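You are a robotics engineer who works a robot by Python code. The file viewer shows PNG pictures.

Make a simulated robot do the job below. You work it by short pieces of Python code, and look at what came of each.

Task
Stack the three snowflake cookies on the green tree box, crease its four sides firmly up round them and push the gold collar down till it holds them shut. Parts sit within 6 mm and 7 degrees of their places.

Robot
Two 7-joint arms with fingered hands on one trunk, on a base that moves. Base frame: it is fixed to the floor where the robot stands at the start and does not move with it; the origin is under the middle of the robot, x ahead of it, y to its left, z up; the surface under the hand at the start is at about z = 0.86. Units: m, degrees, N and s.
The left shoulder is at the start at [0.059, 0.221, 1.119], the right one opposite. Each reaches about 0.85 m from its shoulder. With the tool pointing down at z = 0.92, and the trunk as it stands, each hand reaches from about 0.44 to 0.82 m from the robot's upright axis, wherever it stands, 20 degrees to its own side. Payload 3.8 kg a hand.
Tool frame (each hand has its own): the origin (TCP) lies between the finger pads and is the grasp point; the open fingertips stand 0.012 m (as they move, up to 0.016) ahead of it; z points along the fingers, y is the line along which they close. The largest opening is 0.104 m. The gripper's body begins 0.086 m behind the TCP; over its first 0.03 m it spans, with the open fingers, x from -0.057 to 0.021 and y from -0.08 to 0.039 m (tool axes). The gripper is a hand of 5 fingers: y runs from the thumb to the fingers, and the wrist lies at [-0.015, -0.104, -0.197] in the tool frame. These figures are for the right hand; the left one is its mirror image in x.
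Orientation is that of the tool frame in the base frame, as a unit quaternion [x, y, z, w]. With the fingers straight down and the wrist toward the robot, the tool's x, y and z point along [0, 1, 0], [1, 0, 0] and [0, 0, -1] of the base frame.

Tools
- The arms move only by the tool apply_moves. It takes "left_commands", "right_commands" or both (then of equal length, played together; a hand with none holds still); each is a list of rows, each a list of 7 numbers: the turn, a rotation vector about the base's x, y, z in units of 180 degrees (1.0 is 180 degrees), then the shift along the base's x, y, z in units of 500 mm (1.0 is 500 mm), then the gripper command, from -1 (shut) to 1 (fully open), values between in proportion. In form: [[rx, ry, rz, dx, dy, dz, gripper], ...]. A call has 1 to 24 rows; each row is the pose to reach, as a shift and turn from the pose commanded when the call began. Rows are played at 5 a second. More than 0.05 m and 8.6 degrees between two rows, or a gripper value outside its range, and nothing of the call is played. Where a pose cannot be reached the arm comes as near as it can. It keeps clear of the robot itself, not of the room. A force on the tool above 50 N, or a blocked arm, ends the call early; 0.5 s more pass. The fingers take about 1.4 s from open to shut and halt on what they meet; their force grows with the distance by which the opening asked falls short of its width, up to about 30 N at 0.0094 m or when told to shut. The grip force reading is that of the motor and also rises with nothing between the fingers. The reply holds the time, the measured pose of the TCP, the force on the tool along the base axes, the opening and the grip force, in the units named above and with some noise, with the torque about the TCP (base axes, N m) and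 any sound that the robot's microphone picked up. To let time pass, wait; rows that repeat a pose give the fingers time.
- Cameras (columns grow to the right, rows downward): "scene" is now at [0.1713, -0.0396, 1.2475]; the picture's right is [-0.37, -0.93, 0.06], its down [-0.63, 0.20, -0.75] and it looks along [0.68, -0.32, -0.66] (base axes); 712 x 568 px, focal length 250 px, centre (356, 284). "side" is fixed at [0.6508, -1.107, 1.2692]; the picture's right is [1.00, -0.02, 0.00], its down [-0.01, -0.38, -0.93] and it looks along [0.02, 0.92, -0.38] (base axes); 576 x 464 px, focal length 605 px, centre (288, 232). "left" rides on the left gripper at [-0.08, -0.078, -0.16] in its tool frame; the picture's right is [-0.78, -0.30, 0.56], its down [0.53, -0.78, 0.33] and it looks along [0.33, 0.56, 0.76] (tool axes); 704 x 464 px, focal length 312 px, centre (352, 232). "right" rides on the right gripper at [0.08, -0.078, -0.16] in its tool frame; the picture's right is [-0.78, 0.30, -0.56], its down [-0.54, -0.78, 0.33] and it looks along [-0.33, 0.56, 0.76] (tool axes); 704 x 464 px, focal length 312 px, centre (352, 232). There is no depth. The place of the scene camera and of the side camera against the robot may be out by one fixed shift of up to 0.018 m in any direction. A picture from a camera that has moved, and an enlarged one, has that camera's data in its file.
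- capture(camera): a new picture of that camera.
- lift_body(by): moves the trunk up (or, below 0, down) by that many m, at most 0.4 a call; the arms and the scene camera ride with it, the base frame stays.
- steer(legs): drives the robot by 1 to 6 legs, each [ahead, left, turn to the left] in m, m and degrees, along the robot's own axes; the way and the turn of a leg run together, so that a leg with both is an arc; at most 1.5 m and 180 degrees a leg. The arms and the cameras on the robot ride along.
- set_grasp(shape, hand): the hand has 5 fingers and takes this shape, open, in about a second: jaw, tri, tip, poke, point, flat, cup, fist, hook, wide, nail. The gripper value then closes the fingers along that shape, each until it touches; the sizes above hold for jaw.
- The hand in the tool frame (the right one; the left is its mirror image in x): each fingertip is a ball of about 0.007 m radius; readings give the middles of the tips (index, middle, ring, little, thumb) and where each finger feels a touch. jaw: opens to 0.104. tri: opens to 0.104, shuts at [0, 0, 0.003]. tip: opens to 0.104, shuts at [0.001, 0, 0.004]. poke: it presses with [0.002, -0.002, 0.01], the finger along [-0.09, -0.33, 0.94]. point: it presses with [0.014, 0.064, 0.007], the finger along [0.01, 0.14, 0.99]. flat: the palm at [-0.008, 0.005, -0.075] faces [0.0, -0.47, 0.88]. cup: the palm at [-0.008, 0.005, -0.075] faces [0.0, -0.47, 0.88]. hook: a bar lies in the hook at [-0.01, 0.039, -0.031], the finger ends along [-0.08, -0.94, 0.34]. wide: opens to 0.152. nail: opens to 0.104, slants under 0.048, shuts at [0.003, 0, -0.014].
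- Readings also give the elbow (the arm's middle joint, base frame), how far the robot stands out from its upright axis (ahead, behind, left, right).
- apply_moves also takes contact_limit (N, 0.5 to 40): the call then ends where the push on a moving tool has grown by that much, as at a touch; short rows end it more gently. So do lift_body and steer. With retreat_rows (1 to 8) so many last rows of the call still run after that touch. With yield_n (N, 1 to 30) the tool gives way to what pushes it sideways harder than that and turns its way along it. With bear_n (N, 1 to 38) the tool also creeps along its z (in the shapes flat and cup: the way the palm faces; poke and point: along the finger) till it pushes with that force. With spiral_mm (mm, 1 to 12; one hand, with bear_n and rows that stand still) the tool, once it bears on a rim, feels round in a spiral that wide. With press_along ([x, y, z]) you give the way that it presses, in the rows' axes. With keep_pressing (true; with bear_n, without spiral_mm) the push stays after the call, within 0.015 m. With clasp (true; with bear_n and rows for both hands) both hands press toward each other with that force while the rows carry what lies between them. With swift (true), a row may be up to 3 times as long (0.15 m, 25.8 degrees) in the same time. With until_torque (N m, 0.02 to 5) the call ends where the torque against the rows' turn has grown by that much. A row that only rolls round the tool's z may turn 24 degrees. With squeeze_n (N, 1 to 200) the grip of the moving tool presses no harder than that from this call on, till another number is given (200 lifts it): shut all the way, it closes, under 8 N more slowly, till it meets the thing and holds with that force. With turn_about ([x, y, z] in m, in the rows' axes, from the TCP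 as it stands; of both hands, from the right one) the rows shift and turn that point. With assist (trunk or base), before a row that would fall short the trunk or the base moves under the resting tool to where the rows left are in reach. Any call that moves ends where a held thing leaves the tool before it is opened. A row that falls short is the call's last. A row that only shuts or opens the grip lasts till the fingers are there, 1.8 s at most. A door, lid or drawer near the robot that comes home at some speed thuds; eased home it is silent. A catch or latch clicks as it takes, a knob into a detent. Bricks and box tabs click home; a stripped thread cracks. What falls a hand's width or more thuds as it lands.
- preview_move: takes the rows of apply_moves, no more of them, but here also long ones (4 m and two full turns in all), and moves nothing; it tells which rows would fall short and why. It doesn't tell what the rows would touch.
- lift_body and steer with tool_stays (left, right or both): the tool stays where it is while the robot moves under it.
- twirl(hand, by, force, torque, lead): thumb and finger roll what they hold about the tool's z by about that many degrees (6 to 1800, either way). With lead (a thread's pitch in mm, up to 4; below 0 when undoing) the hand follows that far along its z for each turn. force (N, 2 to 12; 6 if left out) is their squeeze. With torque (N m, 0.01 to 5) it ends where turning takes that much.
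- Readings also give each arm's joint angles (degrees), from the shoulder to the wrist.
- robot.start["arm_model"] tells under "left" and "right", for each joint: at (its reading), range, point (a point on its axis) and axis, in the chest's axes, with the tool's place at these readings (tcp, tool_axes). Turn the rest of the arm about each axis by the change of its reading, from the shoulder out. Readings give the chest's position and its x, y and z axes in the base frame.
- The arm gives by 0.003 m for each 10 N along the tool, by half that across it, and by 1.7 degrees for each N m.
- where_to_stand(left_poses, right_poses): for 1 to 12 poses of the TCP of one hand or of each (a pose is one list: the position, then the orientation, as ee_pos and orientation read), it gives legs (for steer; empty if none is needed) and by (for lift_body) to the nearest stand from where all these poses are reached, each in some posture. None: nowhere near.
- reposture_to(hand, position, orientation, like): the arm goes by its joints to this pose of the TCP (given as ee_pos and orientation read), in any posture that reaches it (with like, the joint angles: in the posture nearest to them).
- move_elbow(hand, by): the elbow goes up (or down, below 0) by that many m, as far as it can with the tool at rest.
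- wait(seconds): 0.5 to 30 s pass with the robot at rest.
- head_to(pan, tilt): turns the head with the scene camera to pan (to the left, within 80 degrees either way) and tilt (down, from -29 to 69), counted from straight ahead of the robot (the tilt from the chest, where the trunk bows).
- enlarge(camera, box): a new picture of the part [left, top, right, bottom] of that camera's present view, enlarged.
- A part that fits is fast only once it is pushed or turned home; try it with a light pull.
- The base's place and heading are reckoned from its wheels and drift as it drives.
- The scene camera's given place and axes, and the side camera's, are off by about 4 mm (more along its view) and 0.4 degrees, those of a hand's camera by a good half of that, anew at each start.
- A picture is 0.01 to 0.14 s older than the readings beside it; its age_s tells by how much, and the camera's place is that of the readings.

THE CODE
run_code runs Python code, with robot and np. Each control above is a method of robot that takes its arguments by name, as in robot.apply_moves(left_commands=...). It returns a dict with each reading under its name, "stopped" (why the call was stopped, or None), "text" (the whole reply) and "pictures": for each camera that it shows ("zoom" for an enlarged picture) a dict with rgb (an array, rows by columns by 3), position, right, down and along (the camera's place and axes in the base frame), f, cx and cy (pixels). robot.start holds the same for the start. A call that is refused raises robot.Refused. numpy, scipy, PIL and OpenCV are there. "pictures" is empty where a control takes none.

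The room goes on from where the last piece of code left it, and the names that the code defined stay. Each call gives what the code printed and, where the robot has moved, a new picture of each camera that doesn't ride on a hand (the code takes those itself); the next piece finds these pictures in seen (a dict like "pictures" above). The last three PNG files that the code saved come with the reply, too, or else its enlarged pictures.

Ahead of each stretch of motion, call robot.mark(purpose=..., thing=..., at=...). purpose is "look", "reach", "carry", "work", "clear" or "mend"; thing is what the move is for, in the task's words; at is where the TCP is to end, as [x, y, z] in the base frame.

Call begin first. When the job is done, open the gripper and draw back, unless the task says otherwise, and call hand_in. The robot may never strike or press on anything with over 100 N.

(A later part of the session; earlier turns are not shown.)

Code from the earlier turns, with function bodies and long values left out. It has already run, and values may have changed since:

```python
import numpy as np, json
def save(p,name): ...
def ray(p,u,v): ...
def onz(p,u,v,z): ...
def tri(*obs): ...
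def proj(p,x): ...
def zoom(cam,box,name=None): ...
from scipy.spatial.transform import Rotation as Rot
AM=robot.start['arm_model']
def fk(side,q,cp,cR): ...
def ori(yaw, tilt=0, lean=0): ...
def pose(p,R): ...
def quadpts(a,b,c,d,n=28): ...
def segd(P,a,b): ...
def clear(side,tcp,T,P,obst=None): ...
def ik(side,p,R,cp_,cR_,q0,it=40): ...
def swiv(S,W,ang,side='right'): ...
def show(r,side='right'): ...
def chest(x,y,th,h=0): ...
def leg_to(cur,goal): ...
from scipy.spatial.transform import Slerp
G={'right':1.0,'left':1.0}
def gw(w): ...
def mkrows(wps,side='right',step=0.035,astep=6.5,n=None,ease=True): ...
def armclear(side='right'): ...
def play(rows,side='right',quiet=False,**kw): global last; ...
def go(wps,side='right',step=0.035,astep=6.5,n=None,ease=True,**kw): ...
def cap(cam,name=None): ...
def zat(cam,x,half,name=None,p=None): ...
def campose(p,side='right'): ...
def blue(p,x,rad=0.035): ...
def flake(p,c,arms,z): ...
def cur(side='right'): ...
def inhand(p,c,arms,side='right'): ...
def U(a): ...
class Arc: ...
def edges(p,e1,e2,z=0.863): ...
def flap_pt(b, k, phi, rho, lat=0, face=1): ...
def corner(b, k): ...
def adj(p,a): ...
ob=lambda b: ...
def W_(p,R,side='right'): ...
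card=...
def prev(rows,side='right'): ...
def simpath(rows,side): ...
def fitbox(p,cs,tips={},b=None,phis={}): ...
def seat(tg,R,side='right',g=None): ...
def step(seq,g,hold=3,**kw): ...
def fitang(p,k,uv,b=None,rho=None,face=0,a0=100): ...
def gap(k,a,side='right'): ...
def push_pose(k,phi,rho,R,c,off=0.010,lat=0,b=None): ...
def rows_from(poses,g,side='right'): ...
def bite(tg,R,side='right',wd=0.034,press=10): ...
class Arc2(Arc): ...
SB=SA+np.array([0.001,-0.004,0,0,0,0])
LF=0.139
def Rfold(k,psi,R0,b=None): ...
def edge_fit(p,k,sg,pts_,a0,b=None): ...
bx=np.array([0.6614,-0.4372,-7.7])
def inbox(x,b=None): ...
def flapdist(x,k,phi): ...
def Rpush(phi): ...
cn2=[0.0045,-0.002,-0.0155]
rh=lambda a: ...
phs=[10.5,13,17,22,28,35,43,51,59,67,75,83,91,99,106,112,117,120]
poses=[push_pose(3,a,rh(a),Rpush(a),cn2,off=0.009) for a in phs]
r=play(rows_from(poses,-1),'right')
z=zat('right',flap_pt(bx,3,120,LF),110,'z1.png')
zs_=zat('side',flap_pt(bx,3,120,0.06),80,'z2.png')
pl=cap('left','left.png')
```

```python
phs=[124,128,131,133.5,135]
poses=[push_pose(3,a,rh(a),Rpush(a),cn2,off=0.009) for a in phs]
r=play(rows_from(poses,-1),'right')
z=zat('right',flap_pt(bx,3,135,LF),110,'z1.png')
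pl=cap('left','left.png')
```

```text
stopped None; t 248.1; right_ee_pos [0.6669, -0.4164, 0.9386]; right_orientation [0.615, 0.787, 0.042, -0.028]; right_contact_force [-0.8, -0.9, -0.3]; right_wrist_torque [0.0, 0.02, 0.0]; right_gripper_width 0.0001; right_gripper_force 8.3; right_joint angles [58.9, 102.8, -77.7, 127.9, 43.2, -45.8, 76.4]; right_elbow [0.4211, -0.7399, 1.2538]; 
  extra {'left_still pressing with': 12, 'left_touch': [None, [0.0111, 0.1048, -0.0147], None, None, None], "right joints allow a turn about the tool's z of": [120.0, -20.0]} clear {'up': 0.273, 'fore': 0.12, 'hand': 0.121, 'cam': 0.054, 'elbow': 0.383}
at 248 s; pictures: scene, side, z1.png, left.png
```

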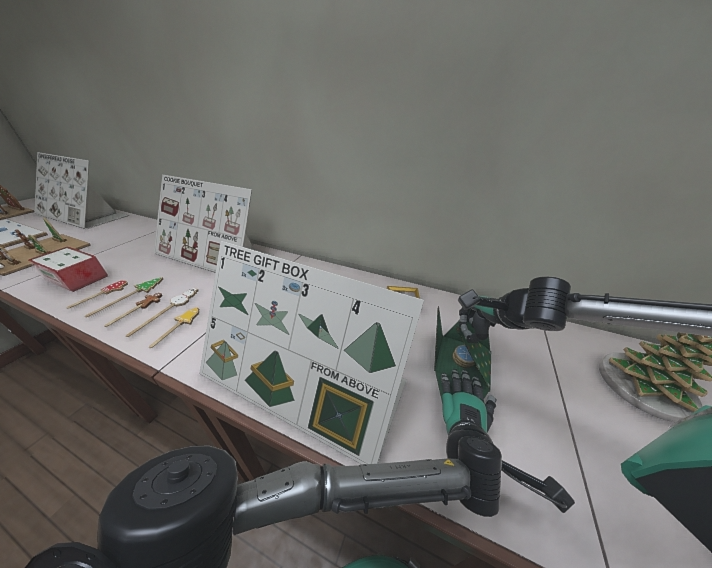

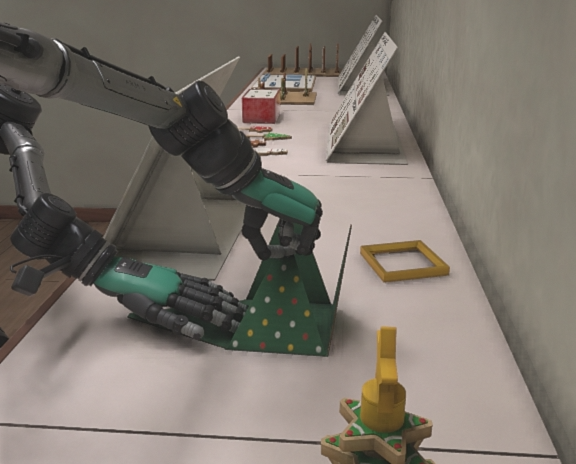

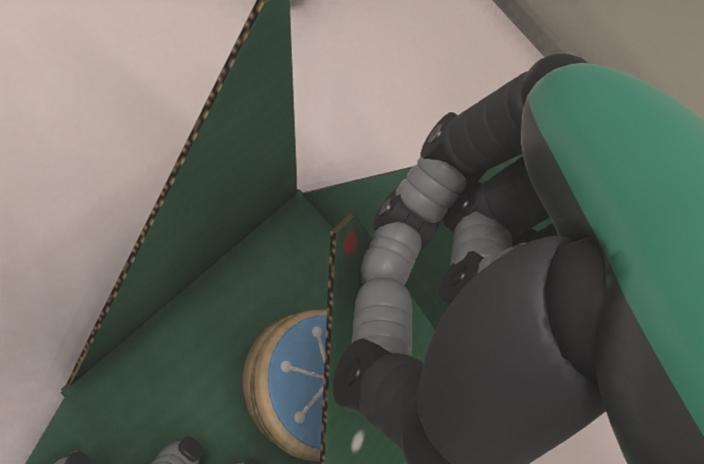

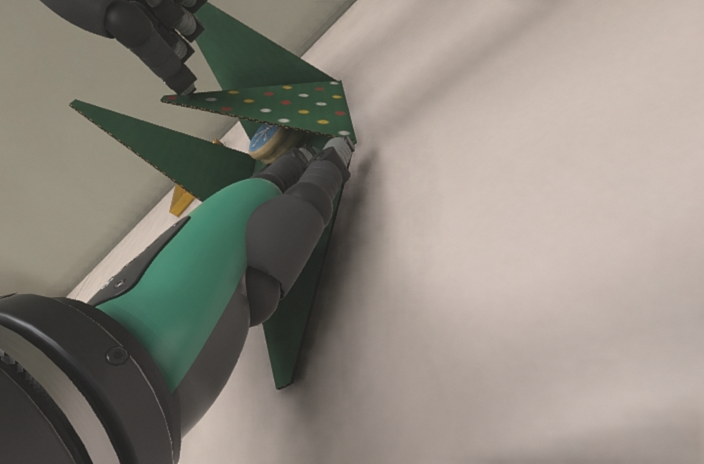

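```python
print('R',fitang(z,3,(342,224),a0=130),fitang(pl,3,(163,99),a0=130))
bz,res=fitbox(z,{0:(299,190),1:(64,390)});print(bz,res)
print('L',edge_fit(z,1,1,[(90,340),(258,3)],80,bz))
r=robot.wait(seconds=8);last=r;print(r['t'],r.get('left_mean force'),r.get('right_mean force'))
print(r['text'])
```

```text
R (np.float64(137.2), array([-1.7,  5.3])) (np.float64(137.5), array([-2.1,  0.8]))
[ 0.6632 -0.434  -7.3371] [-0.4  0.3  0.2 -0.2]
L (np.float64(77.1), array([-0.3,  0. ]))
256.1 [-0.36, -0.29, 11.99] [-0.02, -0.22, 0.06]
t: 256.1
left_ee_pos: [0.5227, -0.4339, 0.8202]
left_orientation: [0.731, 0.67, 0.089, 0.088]
left_contact_force: [-0.8, 0.4, 12.0]
left_mean force: [-0.36, -0.29, 11.99]
left_still pressing with: 12
left_wrist_torque: [0.0, -1.2, -0.02]
left_gripper_width: 0.0001
left_gripper_force: 0.0
left_shape: flat
left_fingertips: [[-0.0114, 0.0978, -0.0249], [0.0107, 0.1059, -0.0202], [0.0324, 0.0983, -0.0237], [0.055, 0.0751, -0.037], [-0.0402, 0.0561, -0.0466]]
left_touch: [-, [0.0113, 0.1049, -0.0148], -, -, -]
left_joint angles: [56.1, -20.9, -107.5, 74.9, 5.3, -61.0, 78.9]
left_elbow: [0.2178, -0.1282, 1.0613]
right_ee_pos: [0.6669, -0.4163, 0.9388]
right_orientation: [0.615, 0.787, 0.042, -0.028]
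right_contact_force: [0.2, -0.2, 0.6]
right_mean force: [-0.02, -0.22, 0.06]
right_wrist_torque: [0.01, 0.0, 0.01]
right_gripper_width: 0.0001
right_gripper_force: 7.9
right_shape: nail
right_fingertips: [[0.0057, 0.002, -0.0147], [-0.0081, -0.0027, -0.0585], [-0.0252, -0.004, -0.0651], [-0.0367, -0.0061, -0.0711], [0.0017, -0.0083, -0.0157]]
right_joint angles: [58.9, 102.8, -77.7, 128.0, 43.2, -45.8, 76.4]
right_elbow: [0.4235, -0.7416, 1.2552]
trunk travel left (down, up): [-0.301, 0.156]
robot x, y, heading: [0.0953, -0.343, 39.1]
stands out: [0.446, 0.367, 0.355, 0.577]
chest position: [0.0868, -0.3505, 1.2303]
chest axes: [[0.7768, 0.6266, -0.0635], [-0.6279, 0.7783, -0.0007], [0.049, 0.0404, 0.998]]
head pan, tilt: [-21.9, 32.3]
at 256 s; pictures: scene, side
```

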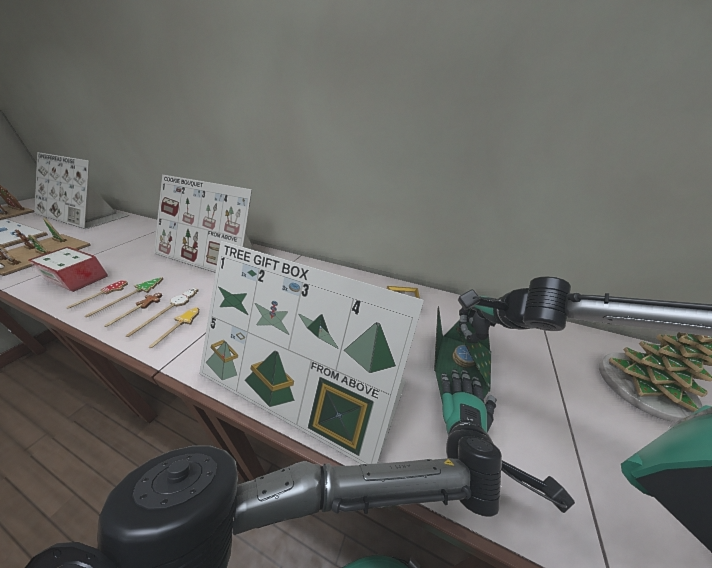

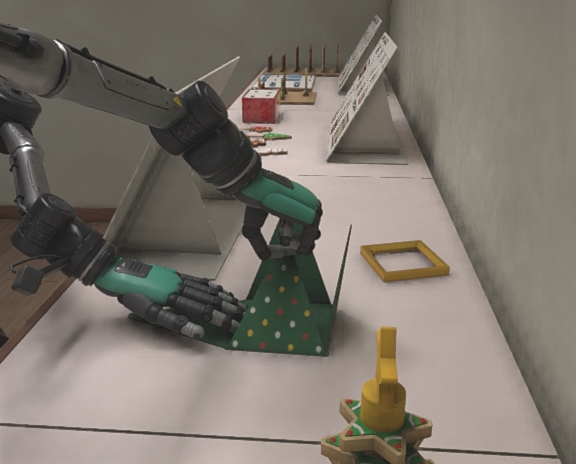

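```python
print(AM['left']['range']);print(AM['right']['range'])
P=np.array(AM['left']['point']);print(np.linalg.norm(P[3]-P[1]),np.linalg.norm(P[5]-P[3]),P.round(3))
def Rgather(a,pitch=20):
    zt=np.r_[U(a)[:2]*np.cos(np.radians(pitch)),-np.sin(np.radians(pitch))];yt=U(a+90);return np.c_[np.cross(yt,zt),yt,zt]
def Npinch(b,dy=0):
    R=ori(b[2]+90+dy);p=flap_pt(b,2,0,0.1235,0,0);p[2]=0.853;return p-R@np.array([-0.003,0,0]),R
for da in (0,-10,-20):
    b=bx+[0,0,da]
    LP=[pose(*Npinch(b))]
    print(da,'pinch',robot.where_to_stand(left_poses=LP)['text'])
    LG=[pose(np.array([b[0],b[1],0.915]),Rgather(b[2])),pose(np.array([b[0],b[1],0.915])-0.1*U(b[2]),Rgather(b[2]))]
    print(da,'gather',robot.where_to_stand(left_poses=LG)['text'])
```

```text
[[-66.0, 170.0], [-23.0, 147.0], [-147.0, 147.0], [2.0, 144.0], [-164.0, 164.0], [-115.0, 115.0], [-172.0, 172.0]]
[[-66.0, 170.0], [-23.0, 147.0], [-147.0, 147.0], [2.0, 144.0], [-164.0, 164.0], [-115.0, 115.0], [-172.0, 172.0]]
0.2934899657569232 0.32932233449919546 [[0.04  0.152 0.   ]
 [0.04  0.221 0.   ]
 [0.124 0.237 0.02 ]
 [0.32  0.247 0.082]
 [0.374 0.176 0.144]
 [0.431 0.001 0.27 ]
 [0.471 0.001 0.233]]
0 pinch legs: [[0.0, 0.0, -30.0]]
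by: -0.2
0 gather legs: [[-0.15, -0.075, 0.0], [0.0, 0.0, -15.0]]
by: -0.2
-10 pinch legs: [[0.0, 0.0, -30.0]]
by: -0.1
-10 gather legs: [[0.0, 0.0, -30.0]]
by: -0.2
-20 pinch legs: [[0.0, 0.0, -15.0]]
by: -0.1
-20 gather legs: [[0.0, 0.0, -30.0]]
by: -0.1
at 256 s; pictures: scene, side
```

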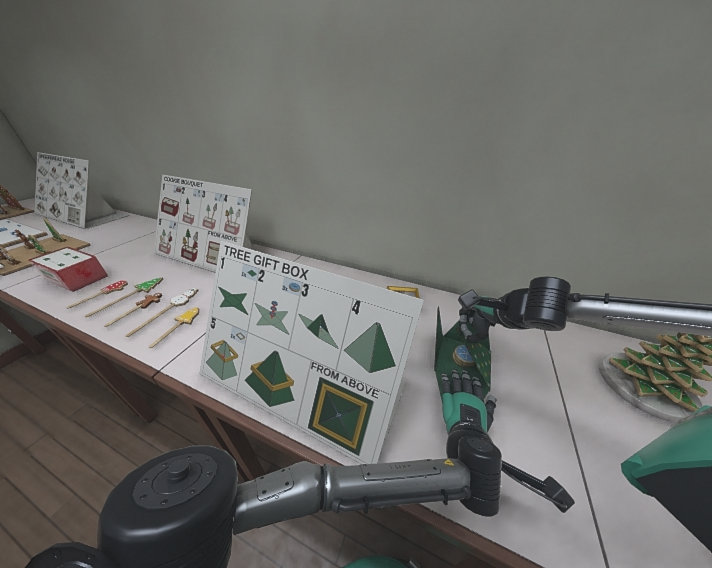

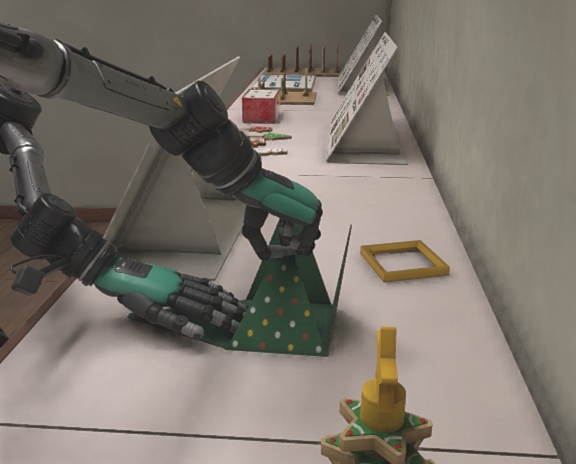

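```python
print(robot.start['chest position'],robot.start['chest axes'],robot.start.get('trunk travel left (down, up)'))
cRs=np.array(robot.start['chest axes']).T;cps=np.array(robot.start['chest position'])
Rz39=Rot.from_euler('z',39.1,degrees=True).as_matrix()
cRn=Rz39.T@np.array(last['chest axes']).T;cpn=Rz39.T@(np.array(last['chest position'])-[0.0953,-0.343,0])
print(cpn,cRn.round(3))
def chest2(x,y,th,h):  # h: 0 start height, 1 present height
    Rz=Rot.from_euler('z',th,degrees=True).as_matrix()
    Rc=Slerp([0,1],Rot.from_matrix([cRs,cRn]))(h).as_matrix()
    return np.array([x,y,0])+Rz@(cps+(cpn-cps)*h),Rz@Rc
def elbows(side,p,R,c_):
    # geometric: elbow circle from shoulder and wrist
    m=1 if side=='right' else -1
    S=c_[0]+c_[1]@np.array([0.04,-m*0.221,0]);W=p+R@np.array([-0.015*m,-0.104,-0.197])
    d=np.linalg.norm(W-S);a,b=0.2935,0.3293
    if d>0.615:return None,d
    u=(W-S)/d;t=(a*a-b*b+d*d)/(2*d);rr=np.sqrt(a*a-t*t)
    e1=np.cross(u,[0,0,1.]);e1/=np.linalg.norm(e1);e2=np.cross(e1,u)
    out=[]
    for s in range(-90,91,15):
        E=S+u*t+rr*(e2*np.sin(np.radians(s))+m*e1*np.cos(np.radians(s)))
        cl=min(segd(card,S,E)-0.065,segd(card,E,W)-0.05)
        tt=np.linspace(0,1,8)[:,None];fa=E+(W-E)*tt
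        tor=np.linalg.norm(fa[:,:2]-c_[0][:2],axis=1).min()
        El=c_[1].T@(E-S)
        ax=R@np.array([0,0.467,0.884]);bend=np.degrees(np.arccos((W-E)@ax/b))
        out.append((s,round(cl,3),round(tor,3),round(-m*El[1],3),round(bend),E.round(2)))
    return out,d
pl_,Rl_=cur('left');c_now=(np.array(last['chest position']),np.array(last['chest axes']).T)
for o in elbows('left',pl_,Rl_,c_now)[0]:print(o)
print(last['left_elbow'])
```

```text
[0.0189, 0.0016, 1.1263] [[0.9851, 0.0, -0.1722], [0.0, 1.0, 0.0001], [0.1722, -0.0001, 0.9851]] [-0.2, 0.256]
[-0.0113 -0.0005  1.2303] [[ 0.998  0.004  0.064]
 [-0.004  1.     0.   ]
 [-0.064 -0.001  0.998]]
(-90, np.float64(0.078), np.float64(0.107), np.float64(-0.135), 56, array([ 0.1 , -0.23,  0.97]))
(-75, np.float64(0.074), np.float64(0.143), np.float64(-0.124), 58, array([ 0.12, -0.2 ,  0.98]))
(-60, np.float64(0.069), np.float64(0.172), np.float64(-0.119), 60, array([ 0.15, -0.17,  0.99]))
(-45, np.float64(0.064), np.float64(0.197), np.float64(-0.119), 60, array([ 0.18, -0.15,  1.01]))
(-30, np.float64(0.061), np.float64(0.216), np.float64(-0.126), 59, array([ 0.21, -0.13,  1.04]))
(-15, np.float64(0.06), np.float64(0.23), np.float64(-0.138), 57, array([ 0.23, -0.13,  1.08]))
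(0, np.float64(0.06), np.float64(0.238), np.float64(-0.154), 54, array([ 0.25, -0.13,  1.12]))
(15, np.float64(0.062), np.float64(0.242), np.float64(-0.175), 50, array([ 0.26, -0.15,  1.15]))
(30, np.float64(0.067), np.float64(0.24), np.float64(-0.197), 45, array([ 0.27, -0.17,  1.19]))
(45, np.float64(0.071), np.float64(0.23), np.float64(-0.22), 39, array([ 0.27, -0.2 ,  1.22]))
(60, np.float64(0.076), np.float64(0.207), np.float64(-0.242), 33, array([ 0.26, -0.24,  1.24]))
(75, np.float64(0.079), np.float64(0.175), np.float64(-0.261), 26, array([ 0.24, -0.27,  1.26]))
(90, np.float64(0.079), np.float64(0.143), np.float64(-0.277), 19, array([ 0.22, -0.31,  1.26]))
[0.2178, -0.1282, 1.0613]
at 256 s; pictures: none, as the robot has not moved
```

```python
card_full=card.copy()
cnL=np.array([-0.0045,-0.002,-0.0155])
def Lposes(b):
    out={}
    out['pinch']=Npinch(b)
    R=Rfold(2,-12,ori(b[2]+65),b);out['mid']=push_pose(2,85,0.1245,R,cnL,0.009,0,b)
    R=Rfold(2,-30,ori(b[2]+52),b);out['end']=push_pose(2,136,0.1245,R,cnL,0.009,0,b)
    c=np.array([b[0],b[1],0.915])
    out['g0']=(c-0.05*U(b[2]),Rgather(b[2]-5));out['g1']=(c-0.005*U(b[2]),Rgather(b[2]-5))
    return out
def Rposes(b):
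    out={}
    out['hold']=(flap_pt(b,3,80,0.07),Rfold(3,-65,ori(b[2]),b))
    out['pick']=(np.array([0.84,-0.262,0.875]),ori(11.5))
    out['place']=(np.array([b[0]+0.03,b[1],1.0]),ori(b[2]+90))
    return out
def best(side,p,R,c_):
    o,d=elbows(side,p,R,c_)
    if o is None:return ('far',round(d,3))
    ok=[x for x in o if x[3]>=-0.125 and x[2]>=0.21 and x[4]<=100 and x[0]<=60]
    if not ok:return ('body',round(d,3),max(x[3] for x in o))
    x=max(ok,key=lambda x:x[1]);return (float(x[1]),x[0],round(float(d),3))
for b in (bx,np.array([0.649,-0.408,-5.])):
  print('box',b)
  for st in [(0.095,-0.343,20,0),(0.095,-0.343,10,0),(0.095,-0.343,0,0),(0.07,-0.39,20,0),(0.07,-0.39,10,0),(0.045,-0.44,20,0),(0.045,-0.44,10,0),(0.02,-0.5,20,0),(0.02,-0.5,10,0)]:
    c_=chest2(*st)
    print(st,{k:best('left',*v,c_) for k,v in Lposes(b).items()},{k:best('right',*v,c_)[:3] for k,v in Rposes(b).items()})
```

```text
box [ 0.6614 -0.4372 -7.7   ]
(0.095, -0.343, 20, 0) {'pinch': ('body', np.float64(0.553), np.float64(-0.175)), 'mid': ('body', np.float64(0.556), np.float64(-0.169)), 'end': ('body', np.float64(0.583), np.float64(-0.18)), 'g0': ('body', np.float64(0.523), np.float64(-0.138)), 'g1': ('body', np.float64(0.556), np.float64(-0.159))} {'hold': (0.279, -60, 0.354), 'pick': (0.113, -30, 0.568), 'place': (0.242, -15, 0.474)}
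(0.095, -0.343, 10, 0) {'pinch': ('body', np.float64(0.526), np.float64(-0.123)), 'mid': (0.061, 30, 0.528), 'end': (0.001, 15, 0.553), 'g0': (0.017, -60, 0.498), 'g1': (0.005, -60, 0.53)} {'hold': (0.315, -60, 0.376), 'pick': (0.081, -30, 0.607), 'place': (0.242, 0, 0.508)}
(0.095, -0.343, 0, 0) {'pinch': (0.054, 45, 0.497), 'mid': (0.09, 60, 0.497), 'end': (0.038, 60, 0.52), 'g0': (0.043, 45, 0.471), 'g1': (0.024, 45, 0.501)} {'hold': (0.33, -60, 0.406), 'pick': ('far', np.float64(0.646)), 'place': (0.24, 0, 0.545)}
(0.07, -0.39, 20, 0) {'pinch': ('body', np.float64(0.538), np.float64(-0.139)), 'mid': ('body', np.float64(0.545), np.float64(-0.134)), 'end': ('body', np.float64(0.575), np.float64(-0.149)), 'g0': (0.05, -60, 0.507), 'g1': (0.02, -30, 0.543)} {'hold': (0.328, -60, 0.359), 'pick': (0.085, -30, 0.611), 'place': (0.242, -15, 0.5)}
(0.07, -0.39, 10, 0) {'pinch': (0.056, 30, 0.509), 'mid': (0.105, 60, 0.514), 'end': (0.041, 45, 0.542), 'g0': (0.043, 30, 0.48), 'g1': (0.039, -75, 0.514)} {'hold': (0.33, -60, 0.386), 'pick': ('far', np.float64(0.65)), 'place': (0.242, -15, 0.535)}
(0.045, -0.44, 20, 0) {'pinch': (0.085, 30, 0.527), 'mid': (0.108, 45, 0.536), 'end': (0.045, 15, 0.569), 'g0': (0.07, 30, 0.495), 'g1': (0.056, -60, 0.533)} {'hold': (0.33, -75, 0.372), 'pick': ('far', np.float64(0.657)), 'place': (0.242, -30, 0.53)}
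(0.045, -0.44, 10, 0) {'pinch': (0.11, 60, 0.495), 'mid': (0.114, 60, 0.503), 'end': (0.069, 60, 0.535), 'g0': (0.075, 45, 0.465), 'g1': (0.06, 45, 0.502)} {'hold': (0.33, -75, 0.403), 'pick': ('far', np.float64(0.696)), 'place': (0.242, 0, 0.567)}
(0.02, -0.5, 20, 0) {'pinch': (0.114, 45, 0.516), 'mid': (0.128, 60, 0.529), 'end': (0.079, 45, 0.566), 'g0': (0.105, -75, 0.484), 'g1': (0.095, -75, 0.525)} {'hold': (0.33, -90, 0.393), 'pick': ('far', np.float64(0.709)), 'place': (0.242, -30, 0.567)}
(0.02, -0.5, 10, 0) {'pinch': (0.122, 60, 0.482), 'mid': (0.123, 60, 0.493), 'end': (0.082, 60, 0.529), 'g0': (0.109, 60, 0.452), 'g1': (0.095, 60, 0.491)} {'hold': (0.33, -90, 0.427), 'pick': ('far', np.float64(0.749)), 'place': (0.24, 15, 0.605)}
box [ 0.649 -0.408 -5.   ]
(0.095, -0.343, 20, 0) {'pinch': ('body', np.float64(0.533), np.float64(-0.154)), 'mid': ('body', np.float64(0.536), np.float64(-0.146)), 'end': ('body', np.float64(0.561), np.float64(-0.153)), 'g0': (0.023, -45, 0.504), 'g1': ('body', np.float64(0.537), np.float64(-0.137))} {'hold': (0.279, -60, 0.344), 'pick': (0.113, -30, 0.568), 'place': (0.215, -15, 0.467)}
(0.095, -0.343, 10, 0) {'pinch': ('body', np.float64(0.506), np.float64(-0.102)), 'mid': (0.075, 45, 0.507), 'end': (0.007, 30, 0.531), 'g0': (0.017, -60, 0.48), 'g1': (0.001, -60, 0.51)} {'hold': (0.307, -60, 0.368), 'pick': (0.081, -30, 0.607), 'place': (0.215, -15, 0.502)}
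(0.095, -0.343, 0, 0) {'pinch': (0.051, 45, 0.476), 'mid': (0.086, 60, 0.475), 'end': (0.032, 60, 0.497), 'g0': (0.042, 45, 0.453), 'g1': (0.021, 45, 0.481)} {'hold': (0.307, -60, 0.399), 'pick': ('far', np.float64(0.646)), 'place': (0.214, 0, 0.539)}
(0.07, -0.39, 20, 0) {'pinch': ('body', np.float64(0.519), np.float64(-0.118)), 'mid': (0.08, 30, 0.525), 'end': (0.014, 0, 0.554), 'g0': (0.048, -60, 0.489), 'g1': (0.033, -60, 0.524)} {'hold': (0.307, -75, 0.353), 'pick': (0.085, -30, 0.611), 'place': (0.215, -30, 0.495)}
(0.07, -0.39, 10, 0) {'pinch': (0.073, 45, 0.49), 'mid': (0.099, 60, 0.493), 'end': (0.049, 60, 0.521), 'g0': (0.062, 45, 0.462), 'g1': (0.043, 45, 0.495)} {'hold': (0.307, -75, 0.381), 'pick': ('far', np.float64(0.65)), 'place': (0.215, -15, 0.532)}
(0.045, -0.44, 20, 0) {'pinch': (0.079, 30, 0.509), 'mid': (0.111, 60, 0.517), 'end': (0.054, 45, 0.55), 'g0': (0.083, 45, 0.478), 'g1': (0.068, -75, 0.516)} {'hold': (0.307, -75, 0.369), 'pick': ('far', np.float64(0.657)), 'place': (0.215, -30, 0.528)}
(0.045, -0.44, 10, 0) {'pinch': (0.104, 60, 0.476), 'mid': (0.107, 60, 0.484), 'end': (0.059, 60, 0.515), 'g0': (0.094, 60, 0.448), 'g1': (0.075, 60, 0.484)} {'hold': (0.307, -75, 0.401), 'pick': ('far', np.float64(0.696)), 'place': (0.215, 0, 0.566)}
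(0.02, -0.5, 20, 0) {'pinch': (0.12, 60, 0.5), 'mid': (0.118, 60, 0.512), 'end': (0.076, 60, 0.548), 'g0': (0.109, 60, 0.469), 'g1': (0.087, -75, 0.509)} {'hold': (0.307, -90, 0.393), 'pick': ('far', np.float64(0.709)), 'place': (0.215, -30, 0.568)}
(0.02, -0.5, 10, 0) {'pinch': (0.114, 60, 0.465), 'mid': (0.114, 60, 0.476), 'end': (0.081, -90, 0.511), 'g0': (0.103, 60, 0.436), 'g1': (0.086, 60, 0.475)} {'hold': (0.307, -90, 0.428), 'pick': ('far', np.float64(0.749)), 'place': (0.212, -15, 0.606)}
at 256 s; pictures: none, as the robot has not moved
```

```python
def Rposes(b):
    out={}
    out['hold']=(flap_pt(b,3,80,0.07),Rfold(3,-65,ori(b[2]),b))
    out['park']=(np.array([0.60,-0.66,0.875]),ori(70))
    out['place']=(np.array([b[0]+0.04,b[1],1.0]),Rfold(2,18,ori(b[2]+90),b))
    out['seat']=(np.array([b[0],b[1],0.91]),ori(b[2]+90))
    return out
f3=lambda d:{k:tuple(float(x) if not isinstance(x,str) else x for x in v) for k,v in d.items()}
for b in (bx,np.array([0.649,-0.408,-5.])):
  print('box',b)
  for st in [(0.025,-0.455,th,h) for th in (5,12,20) for h in (0,0.5,1)]:
    c_=chest2(*st)
    print(st,f3({k:best('left',*v,c_) for k,v in Lposes(b).items()}),f3({k:best('right',*v,c_)[:3] for k,v in Rposes(b).items()}))
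```

```text
box [ 0.6614 -0.4372 -7.7   ]
(0.025, -0.455, 5, 0) {'pinch': (0.113, 60.0, 0.484), 'mid': (0.116, 60.0, 0.493), 'end': (0.072, 60.0, 0.526), 'g0': (0.101, 60.0, 0.455), 'g1': (0.084, 60.0, 0.492)} {'hold': (0.33, -75.0, 0.438), 'park': (0.41, -60.0, 0.488), 'place': ('far', 0.673), 'seat': (0.221, -45.0, 0.574)}
(0.025, -0.455, 5, 0.5) {'pinch': (0.119, 60.0, 0.505), 'mid': (0.12, 60.0, 0.503), 'end': (0.085, -90.0, 0.545), 'g0': (0.107, 60.0, 0.485), 'g1': (0.092, 60.0, 0.521)} {'hold': (0.33, -75.0, 0.47), 'park': (0.41, -60.0, 0.51), 'place': ('far', 0.686), 'seat': (0.221, -30.0, 0.593)}
(0.025, -0.455, 5, 1) {'pinch': (0.125, 60.0, 0.531), 'mid': (0.126, -90.0, 0.52), 'end': (0.093, -90.0, 0.568), 'g0': (0.114, 60.0, 0.519), 'g1': (0.1, 60.0, 0.554)} {'hold': (0.33, -75.0, 0.506), 'park': (0.41, -45.0, 0.537), 'place': ('far', 0.702), 'seat': ('far', 0.617)}
(0.025, -0.455, 12, 0) {'pinch': (0.118, 60.0, 0.509), 'mid': (0.119, 60.0, 0.518), 'end': (0.077, 60.0, 0.552), 'g0': (0.106, 60.0, 0.478), 'g1': (0.072, -75.0, 0.516)} {'hold': (0.33, -75.0, 0.414), 'park': (0.41, -45.0, 0.465), 'place': ('far', 0.646), 'seat': (0.221, -60.0, 0.547)}
(0.025, -0.455, 12, 0.5) {'pinch': (0.108, 45.0, 0.528), 'mid': (0.123, 60.0, 0.528), 'end': (0.072, 45.0, 0.569), 'g0': (0.1, -75.0, 0.506), 'g1': (0.088, -75.0, 0.543)} {'hold': (0.33, -75.0, 0.446), 'park': (0.41, -60.0, 0.487), 'place': ('far', 0.658), 'seat': (0.221, -45.0, 0.566)}
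(0.025, -0.455, 12, 1) {'pinch': (0.117, 45.0, 0.552), 'mid': (0.127, 60.0, 0.543), 'end': (0.082, 45.0, 0.592), 'g0': (0.113, -75.0, 0.538), 'g1': (0.102, -75.0, 0.574)} {'hold': (0.33, -75.0, 0.483), 'park': (0.41, -60.0, 0.514), 'place': ('far', 0.675), 'seat': (0.221, -30.0, 0.59)}
(0.025, -0.455, 20, 0) {'pinch': (0.094, 30.0, 0.535), 'mid': (0.113, 45.0, 0.545), 'end': (0.056, 15.0, 0.58), 'g0': (0.095, -75.0, 0.502), 'g1': (0.067, -60.0, 0.542)} {'hold': (0.33, -75.0, 0.389), 'park': (0.403, -45.0, 0.443), 'place': ('far', 0.617), 'seat': (0.221, -60.0, 0.517)}
(0.025, -0.455, 20, 0.5) {'pinch': (0.095, 15.0, 0.552), 'mid': (0.109, 30.0, 0.554), 'end': ('body', 0.596, -0.133), 'g0': (0.109, -75.0, 0.528), 'g1': (0.086, -60.0, 0.567)} {'hold': (0.33, -75.0, 0.421), 'park': (0.41, -60.0, 0.464), 'place': ('far', 0.629), 'seat': (0.221, -60.0, 0.536)}
(0.025, -0.455, 20, 1) {'pinch': (0.106, 0.0, 0.574), 'mid': (0.117, 30.0, 0.567), 'end': ('far', 0.616), 'g0': (0.11, -60.0, 0.559), 'g1': (0.093, -30.0, 0.596)} {'hold': (0.33, -75.0, 0.458), 'park': (0.41, -60.0, 0.49), 'place': ('far', 0.645), 'seat': (0.221, -45.0, 0.56)}
box [ 0.649 -0.408 -5.   ]
(0.025, -0.455, 5, 0) {'pinch': (0.106, 60.0, 0.466), 'mid': (0.108, 60.0, 0.474), 'end': (0.066, -90.0, 0.507), 'g0': (0.096, 60.0, 0.438), 'g1': (0.077, 60.0, 0.475)} {'hold': (0.307, -90.0, 0.438), 'park': (0.41, -60.0, 0.488), 'place': ('far', 0.673), 'seat': (0.192, -60.0, 0.574)}
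(0.025, -0.455, 5, 0.5) {'pinch': (0.111, 60.0, 0.487), 'mid': (0.111, 60.0, 0.485), 'end': (0.074, -90.0, 0.526), 'g0': (0.101, 60.0, 0.469), 'g1': (0.083, 60.0, 0.504)} {'hold': (0.307, -90.0, 0.469), 'park': (0.41, -60.0, 0.51), 'place': ('far', 0.685), 'seat': (0.192, -30.0, 0.593)}
(0.025, -0.455, 5, 1) {'pinch': (0.116, 60.0, 0.514), 'mid': (0.114, 60.0, 0.502), 'end': (0.08, -90.0, 0.55), 'g0': (0.106, 60.0, 0.504), 'g1': (0.09, 60.0, 0.538)} {'hold': (0.307, -75.0, 0.506), 'park': (0.41, -45.0, 0.537), 'place': ('far', 0.702), 'seat': ('far', 0.617)}
(0.025, -0.455, 12, 0) {'pinch': (0.11, 60.0, 0.491), 'mid': (0.111, 60.0, 0.5), 'end': (0.065, 60.0, 0.533), 'g0': (0.1, 60.0, 0.461), 'g1': (0.082, 60.0, 0.499)} {'hold': (0.307, -90.0, 0.413), 'park': (0.41, -45.0, 0.465), 'place': ('far', 0.646), 'seat': (0.192, -60.0, 0.547)}
(0.025, -0.455, 12, 0.5) {'pinch': (0.115, 60.0, 0.51), 'mid': (0.114, 60.0, 0.509), 'end': (0.07, 60.0, 0.551), 'g0': (0.105, 60.0, 0.49), 'g1': (0.08, -75.0, 0.526)} {'hold': (0.307, -75.0, 0.445), 'park': (0.41, -60.0, 0.487), 'place': ('far', 0.658), 'seat': (0.192, -60.0, 0.566)}
(0.025, -0.455, 12, 1) {'pinch': (0.108, 45.0, 0.535), 'mid': (0.116, 60.0, 0.525), 'end': (0.076, 60.0, 0.574), 'g0': (0.106, -75.0, 0.523), 'g1': (0.092, -75.0, 0.559)} {'hold': (0.307, -75.0, 0.482), 'park': (0.41, -60.0, 0.514), 'place': ('far', 0.674), 'seat': (0.192, -30.0, 0.59)}
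(0.025, -0.455, 20, 0) {'pinch': (0.101, 45.0, 0.517), 'mid': (0.114, 60.0, 0.527), 'end': (0.061, 45.0, 0.561), 'g0': (0.091, -75.0, 0.486), 'g1': (0.077, -75.0, 0.524)} {'hold': (0.307, -75.0, 0.387), 'park': (0.403, -45.0, 0.443), 'place': ('far', 0.616), 'seat': (0.192, -60.0, 0.516)}
(0.025, -0.455, 20, 0.5) {'pinch': (0.096, 30.0, 0.535), 'mid': (0.109, 45.0, 0.536), 'end': (0.06, 30.0, 0.578), 'g0': (0.103, -75.0, 0.513), 'g1': (0.09, -75.0, 0.55)} {'hold': (0.307, -75.0, 0.42), 'park': (0.41, -60.0, 0.464), 'place': ('far', 0.627), 'seat': (0.192, -60.0, 0.535)}
(0.025, -0.455, 20, 1) {'pinch': (0.107, 30.0, 0.558), 'mid': (0.113, 45.0, 0.55), 'end': (0.067, -30.0, 0.599), 'g0': (0.113, -75.0, 0.544), 'g1': (0.1, -75.0, 0.581)} {'hold': (0.307, -75.0, 0.457), 'park': (0.41, -60.0, 0.49), 'place': ('far', 0.644), 'seat': (0.192, -60.0, 0.56)}
at 256 s; pictures: none, as the robot has not moved
```

```python
r=robot.wait(seconds=10);last=r
phs=[133,128,121,113,105,97,90,84,79,75,72]
def Rrel(phi):
    psi=np.interp(phi,[72,136],[0,-6]);yw=np.interp(phi,[72,136],[8,14])
    return Rfold(3,psi,ori(yw))
poses=[push_pose(3,a,np.interp(a,[72,100],[0.127,0.1245]),Rrel(a),cn2,off=0.009) for a in phs]
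robot.mark(purpose='clear',thing='right side of the tree box',at=[float(v) for v in poses[-1][0]])
r=play(rows_from(poses,-1),'right')
z=zat('right',flap_pt(bx,3,85,LF),110,'z1.png')
pl=cap('left','left.png');pr=cap('right','right.png')
```

```text
stopped None; t 268.7; right_ee_pos [0.6489, -0.5468, 0.9647]; right_orientation [0.656, 0.755, 0.007, -0.002]; right_contact_force [0.4, -0.8, -1.1]; right_wrist_torque [-0.02, 0.02, -0.01]; right_gripper_width 0.0001; right_gripper_force 7.7; right_joint angles [59.6, 125.0, -81.9, 131.9, 52.8, -37.6, 64.7]; right_elbow [0.3283, -0.7702, 1.3129]; 
  extra {'left_still pressing with': 12, 'left_touch': [None, [0.0116, 0.1044, -0.0149], None, None, None], "right joints allow a turn about the tool's z of": [110.0, -20.0]} clear {'up': 0.273, 'fore': 0.219, 'hand': 0.219, 'cam': 0.143, 'elbow': 0.455}
at 269 s; pictures: scene, side, z1.png, left.png, right.png
```

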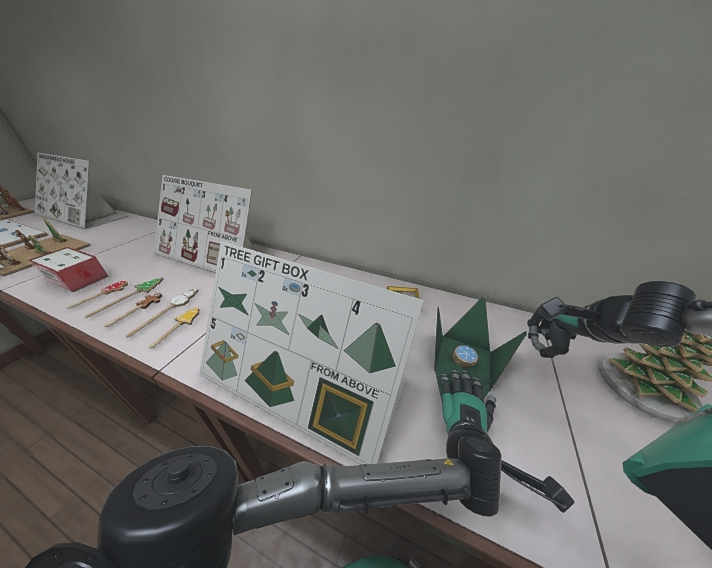

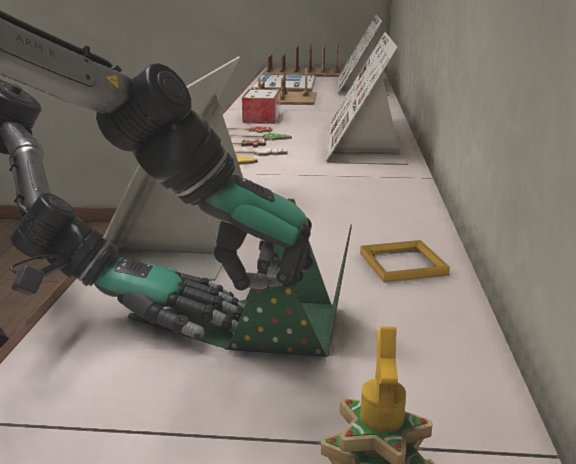

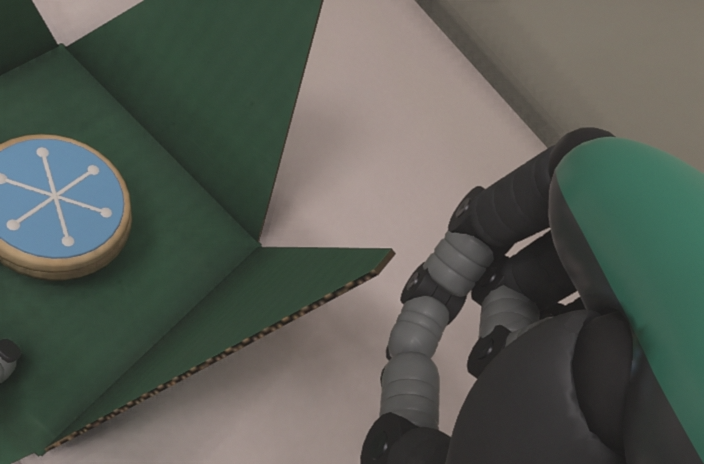

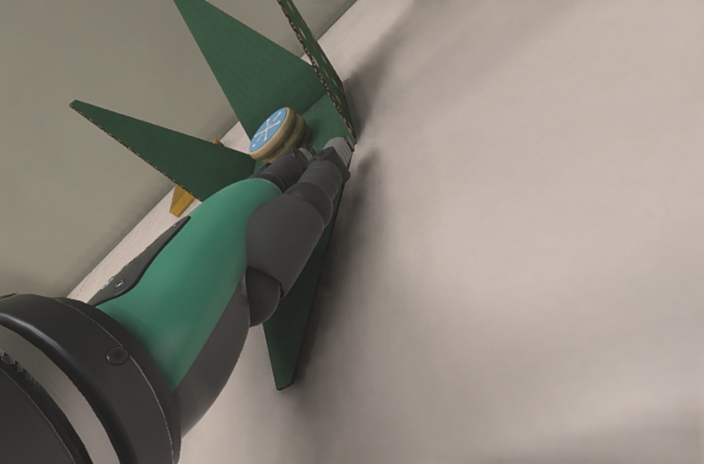

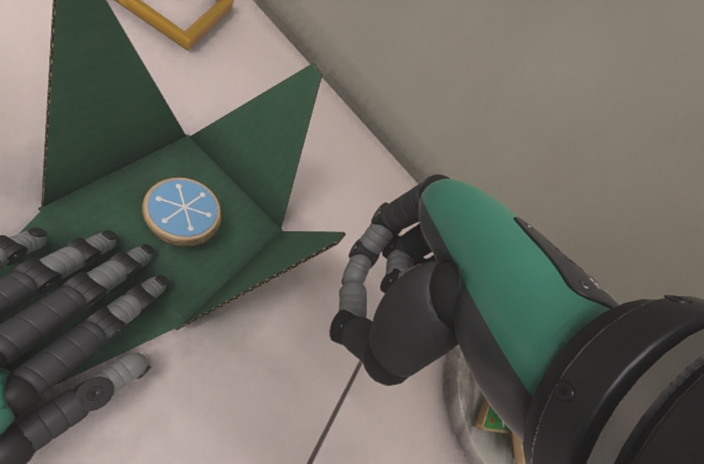

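```python
zb_=zat('right',[bx[0],bx[1],0.875],110,'z1.png',pr)
bz,res=fitbox(pr,{0:(189,136),1:(40,209),2:(178,328),3:(282,231)});print(bz,res)
print('R',fitang(pr,3,(342,235),bz,a0=85),'F',fitang(pr,0,(315,67),bz,a0=85),'L',edge_fit(pr,1,1,[(46,150),(55,2)],80,bz))
print('top',inbox(onz(pr,184,207,0.8935),bz))
zc_=zat('side',[0.84,-0.262,0.87],45,'z2.png')
print(onz(pr,188,41,0.874),onz(pr,188,49,0.861))
```

```text
[ 0.663  -0.4366 -7.5833] [-0.8 -0.1  1.  -0.3 -0.3  0.7 -0.5 -0.2]
R (np.float64(81.1), array([-2.8,  2.1])) F (np.float64(82.5), array([1.2, 3.4])) L (np.float64(76.8), array([-0.4,  0.1]))
top [-0.0032  0.0018  0.0315]
[ 0.8052 -0.3205  0.874 ] [ 0.8096 -0.3191  0.861 ]
at 269 s; pictures: z1.png, z2.png
```

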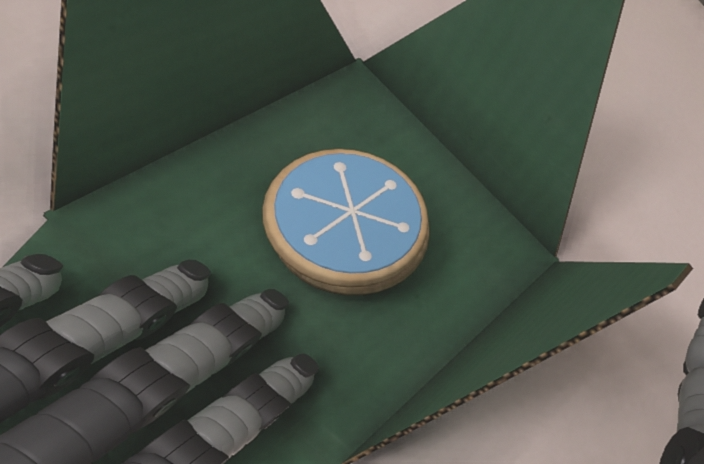

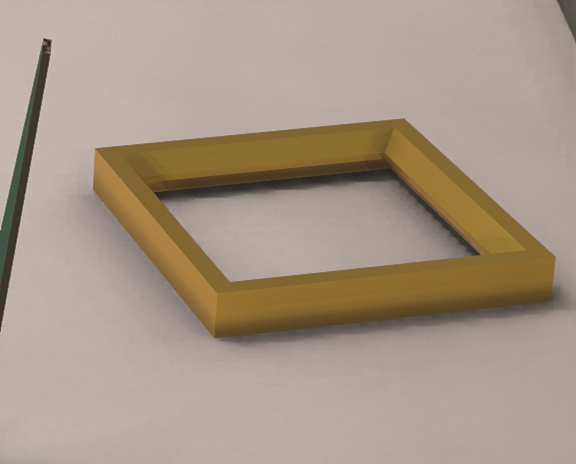

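```python
bx=np.array([0.6625,-0.4368,-7.6])
q=adj(zc_,SB)
cc=[onz(q,*uv,0.874) for uv in [(95,149),(404,119),(555,257),(218,294)]];print(np.round(cc,4),np.mean(cc,0))
for i in range(4):d=cc[(i+1)%4]-cc[i];print(np.linalg.norm(d).round(4),np.degrees(np.arctan2(d[1],d[0])).round(1))
print(onz(q,215,337,0.861))
COL=np.mean(cc,0)+(np.array([0.807,-0.320,0.874])-cc[3])*0.7;print(COL)
RC=ori(11.5)
tgc=COL-RC@np.array([-0.006,0,0])
wps=[((0.66,-0.555,1.01),ori(8),-1),((0.72,-0.51,1.055),ori(9),-1),((0.80,-0.40,1.05),ori(11),-1),((tgc[0],tgc[1]-0.03,1.0),RC,-1),((tgc[0],tgc[1],0.93),RC,-1),((tgc[0],tgc[1],0.872),RC,-1)]
rows=mkrows(wps,'right');print(len(rows),prev(rows))
for o in simpath(rows,'right'):print(o)
```

```text
[[ 0.7855 -0.2171  0.874 ]
 [ 0.8858 -0.1949  0.874 ]
 [ 0.9076 -0.295   0.874 ]
 [ 0.8077 -0.3174  0.874 ]] [ 0.8467 -0.2561  0.874 ]
0.1027 12.5
0.1024 -77.7
0.1025 -167.3
0.1027 102.4
[ 0.8075 -0.3183  0.861 ]
[ 0.8462 -0.2579  0.874 ]
19 every row is in reach
right fingertips at the last pose, as now bent (base frame): [[0.846, -0.247, 0.885], [0.844, -0.261, 0.928], [0.846, -0.277, 0.935], [0.847, -0.29, 0.941], [0.837, -0.252, 0.886]]
(array([ 0.652, -0.552,  0.985]), array([ 0.32, -0.77,  1.32]), np.float64(0.0), 'cam', np.float64(0.148))
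(array([ 0.657, -0.555,  1.004]), array([ 0.31, -0.77,  1.33]), np.float64(0.0), 'cam', np.float64(0.153))
(array([ 0.667, -0.553,  1.021]), array([ 0.32, -0.77,  1.33]), np.float64(0.0), 'cam', np.float64(0.157))
(array([ 0.685, -0.54 ,  1.039]), array([ 0.33, -0.76,  1.32]), np.float64(0.0), 'cam', np.float64(0.158))
(array([ 0.709, -0.521,  1.053]), array([ 0.36, -0.76,  1.31]), np.float64(0.0), 'cam', np.float64(0.158))
(array([ 0.73 , -0.5  ,  1.055]), array([ 0.39, -0.75,  1.3 ]), np.float64(0.0), 'cam', np.float64(0.156))
(array([ 0.751, -0.475,  1.054]), array([ 0.42, -0.74,  1.27]), np.float64(0.0), 'cam', np.float64(0.156))
(array([ 0.773, -0.446,  1.053]), array([ 0.45, -0.72,  1.25]), np.float64(0.0), 'cam', np.float64(0.159))
(array([ 0.792, -0.415,  1.051]), array([ 0.47, -0.69,  1.22]), np.float64(0.0), 'cam', np.float64(0.166))
(array([ 0.808, -0.384,  1.048]), array([ 0.5 , -0.66,  1.19]), np.float64(0.0), 'cam', np.float64(0.174))
(array([ 0.824, -0.35 ,  1.039]), array([ 0.51, -0.63,  1.17]), np.float64(0.0), 'fore', np.float64(0.167))
(array([ 0.837, -0.317,  1.024]), array([ 0.52, -0.6 ,  1.16]), np.float64(0.0), 'fore', np.float64(0.149))
(array([ 0.844, -0.291,  1.008]), array([ 0.53, -0.57,  1.15]), np.float64(0.0), 'fore', np.float64(0.132))
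(array([ 0.845, -0.273,  0.988]), array([ 0.53, -0.56,  1.14]), np.float64(0.0), 'fore', np.float64(0.119))
(array([ 0.845, -0.259,  0.961]), array([ 0.53, -0.54,  1.14]), np.float64(0.0), 'fore', np.float64(0.107))
(array([ 0.845, -0.252,  0.933]), array([ 0.53, -0.54,  1.13]), np.float64(0.0), 'fore', np.float64(0.102))
(array([ 0.845, -0.252,  0.91 ]), array([ 0.53, -0.53,  1.12]), np.float64(0.0), 'fore', np.float64(0.101))
(array([ 0.845, -0.252,  0.89 ]), array([ 0.52, -0.53,  1.11]), np.float64(0.0), 'fore', np.float64(0.102))
(array([ 0.845, -0.252,  0.872]), array([ 0.52, -0.53,  1.11]), np.float64(0.0), 'fore', np.float64(0.103))
at 269 s; pictures: scene, side
```

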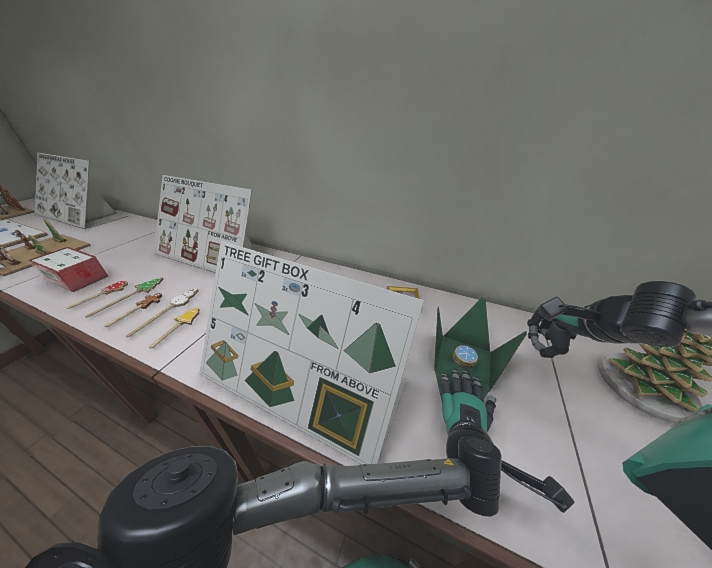

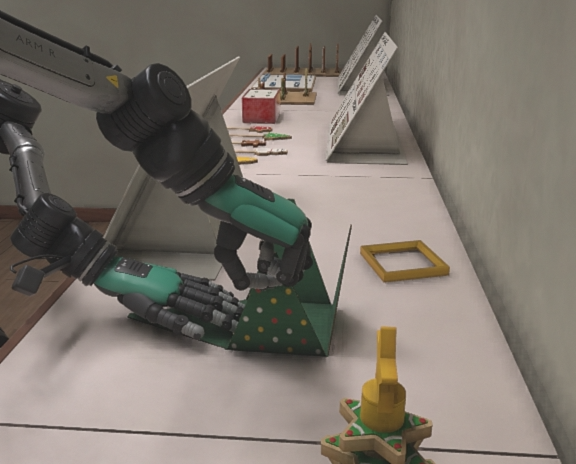

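```python
RC=ori(12.4);tgc=COL-RC@np.array([-0.006,0,0])
robot.mark(purpose='reach',thing='gold collar',at=[float(tgc[0]),float(tgc[1]),0.872])
wps=[((0.66,-0.555,1.01),ori(8),-1),((0.715,-0.51,1.052),ori(9),-1),((0.785,-0.40,1.05),ori(11),-1),((0.825,-0.285,1.0),RC,-1),((0.83,-0.262,0.955),RC,-1)]
r=go(wps,'right')
r=robot.set_grasp(shape='wide',hand='right');last=r;G['right']=1.0;show(r);print(r['right_fingertips'])
pr=cap('right','right.png');z=zat('right',COL,90,'z1.png',pr)
```

```text
stopped None; t 272.4; right_ee_pos [0.8292, -0.262, 0.9518]; right_orientation [0.628, 0.778, -0.002, 0.001]; right_contact_force [0.0, -0.7, 0.3]; right_wrist_torque [-0.02, -0.03, 0.01]; right_gripper_width 0.0001; right_gripper_force 7.8; right_joint angles [61.7, 52.9, -54.7, 78.0, 42.7, -68.9, 49.3]; right_elbow [0.5301, -0.558, 1.1342]; 
  extra {'left_still pressing with': 12, 'left_touch': [None, [0.0108, 0.1056, -0.0147], None, None, None], "right joints allow a turn about the tool's z of": [80.0, -80.0]} clear {'up': 0.176, 'fore': 0.105, 'hand': 0.154, 'cam': 0.163, 'elbow': 0.173}
stopped None; t 273.3; right_ee_pos [0.8292, -0.2617, 0.9527]; right_orientation [0.628, 0.778, -0.002, 0.001]; right_contact_force [0.9, 0.6, -0.4]; right_wrist_torque [-0.01, -0.01, 0.02]; right_gripper_width 0.1482; right_gripper_force 0.0; right_joint angles [61.6, 52.9, -54.7, 78.0, 42.7, -68.7, 49.2]; right_elbow [0.531, -0.5584, 1.1346]; 
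[[0.0054, 0.0777, -0.011], [-0.0111, 0.0802, -0.0121], [-0.0272, 0.0784, -0.0135], [-0.0459, 0.0672, -0.026], [-0.0012, -0.0811, -0.0115]]
at 273 s; pictures: scene, side, right.png, z1.png
```

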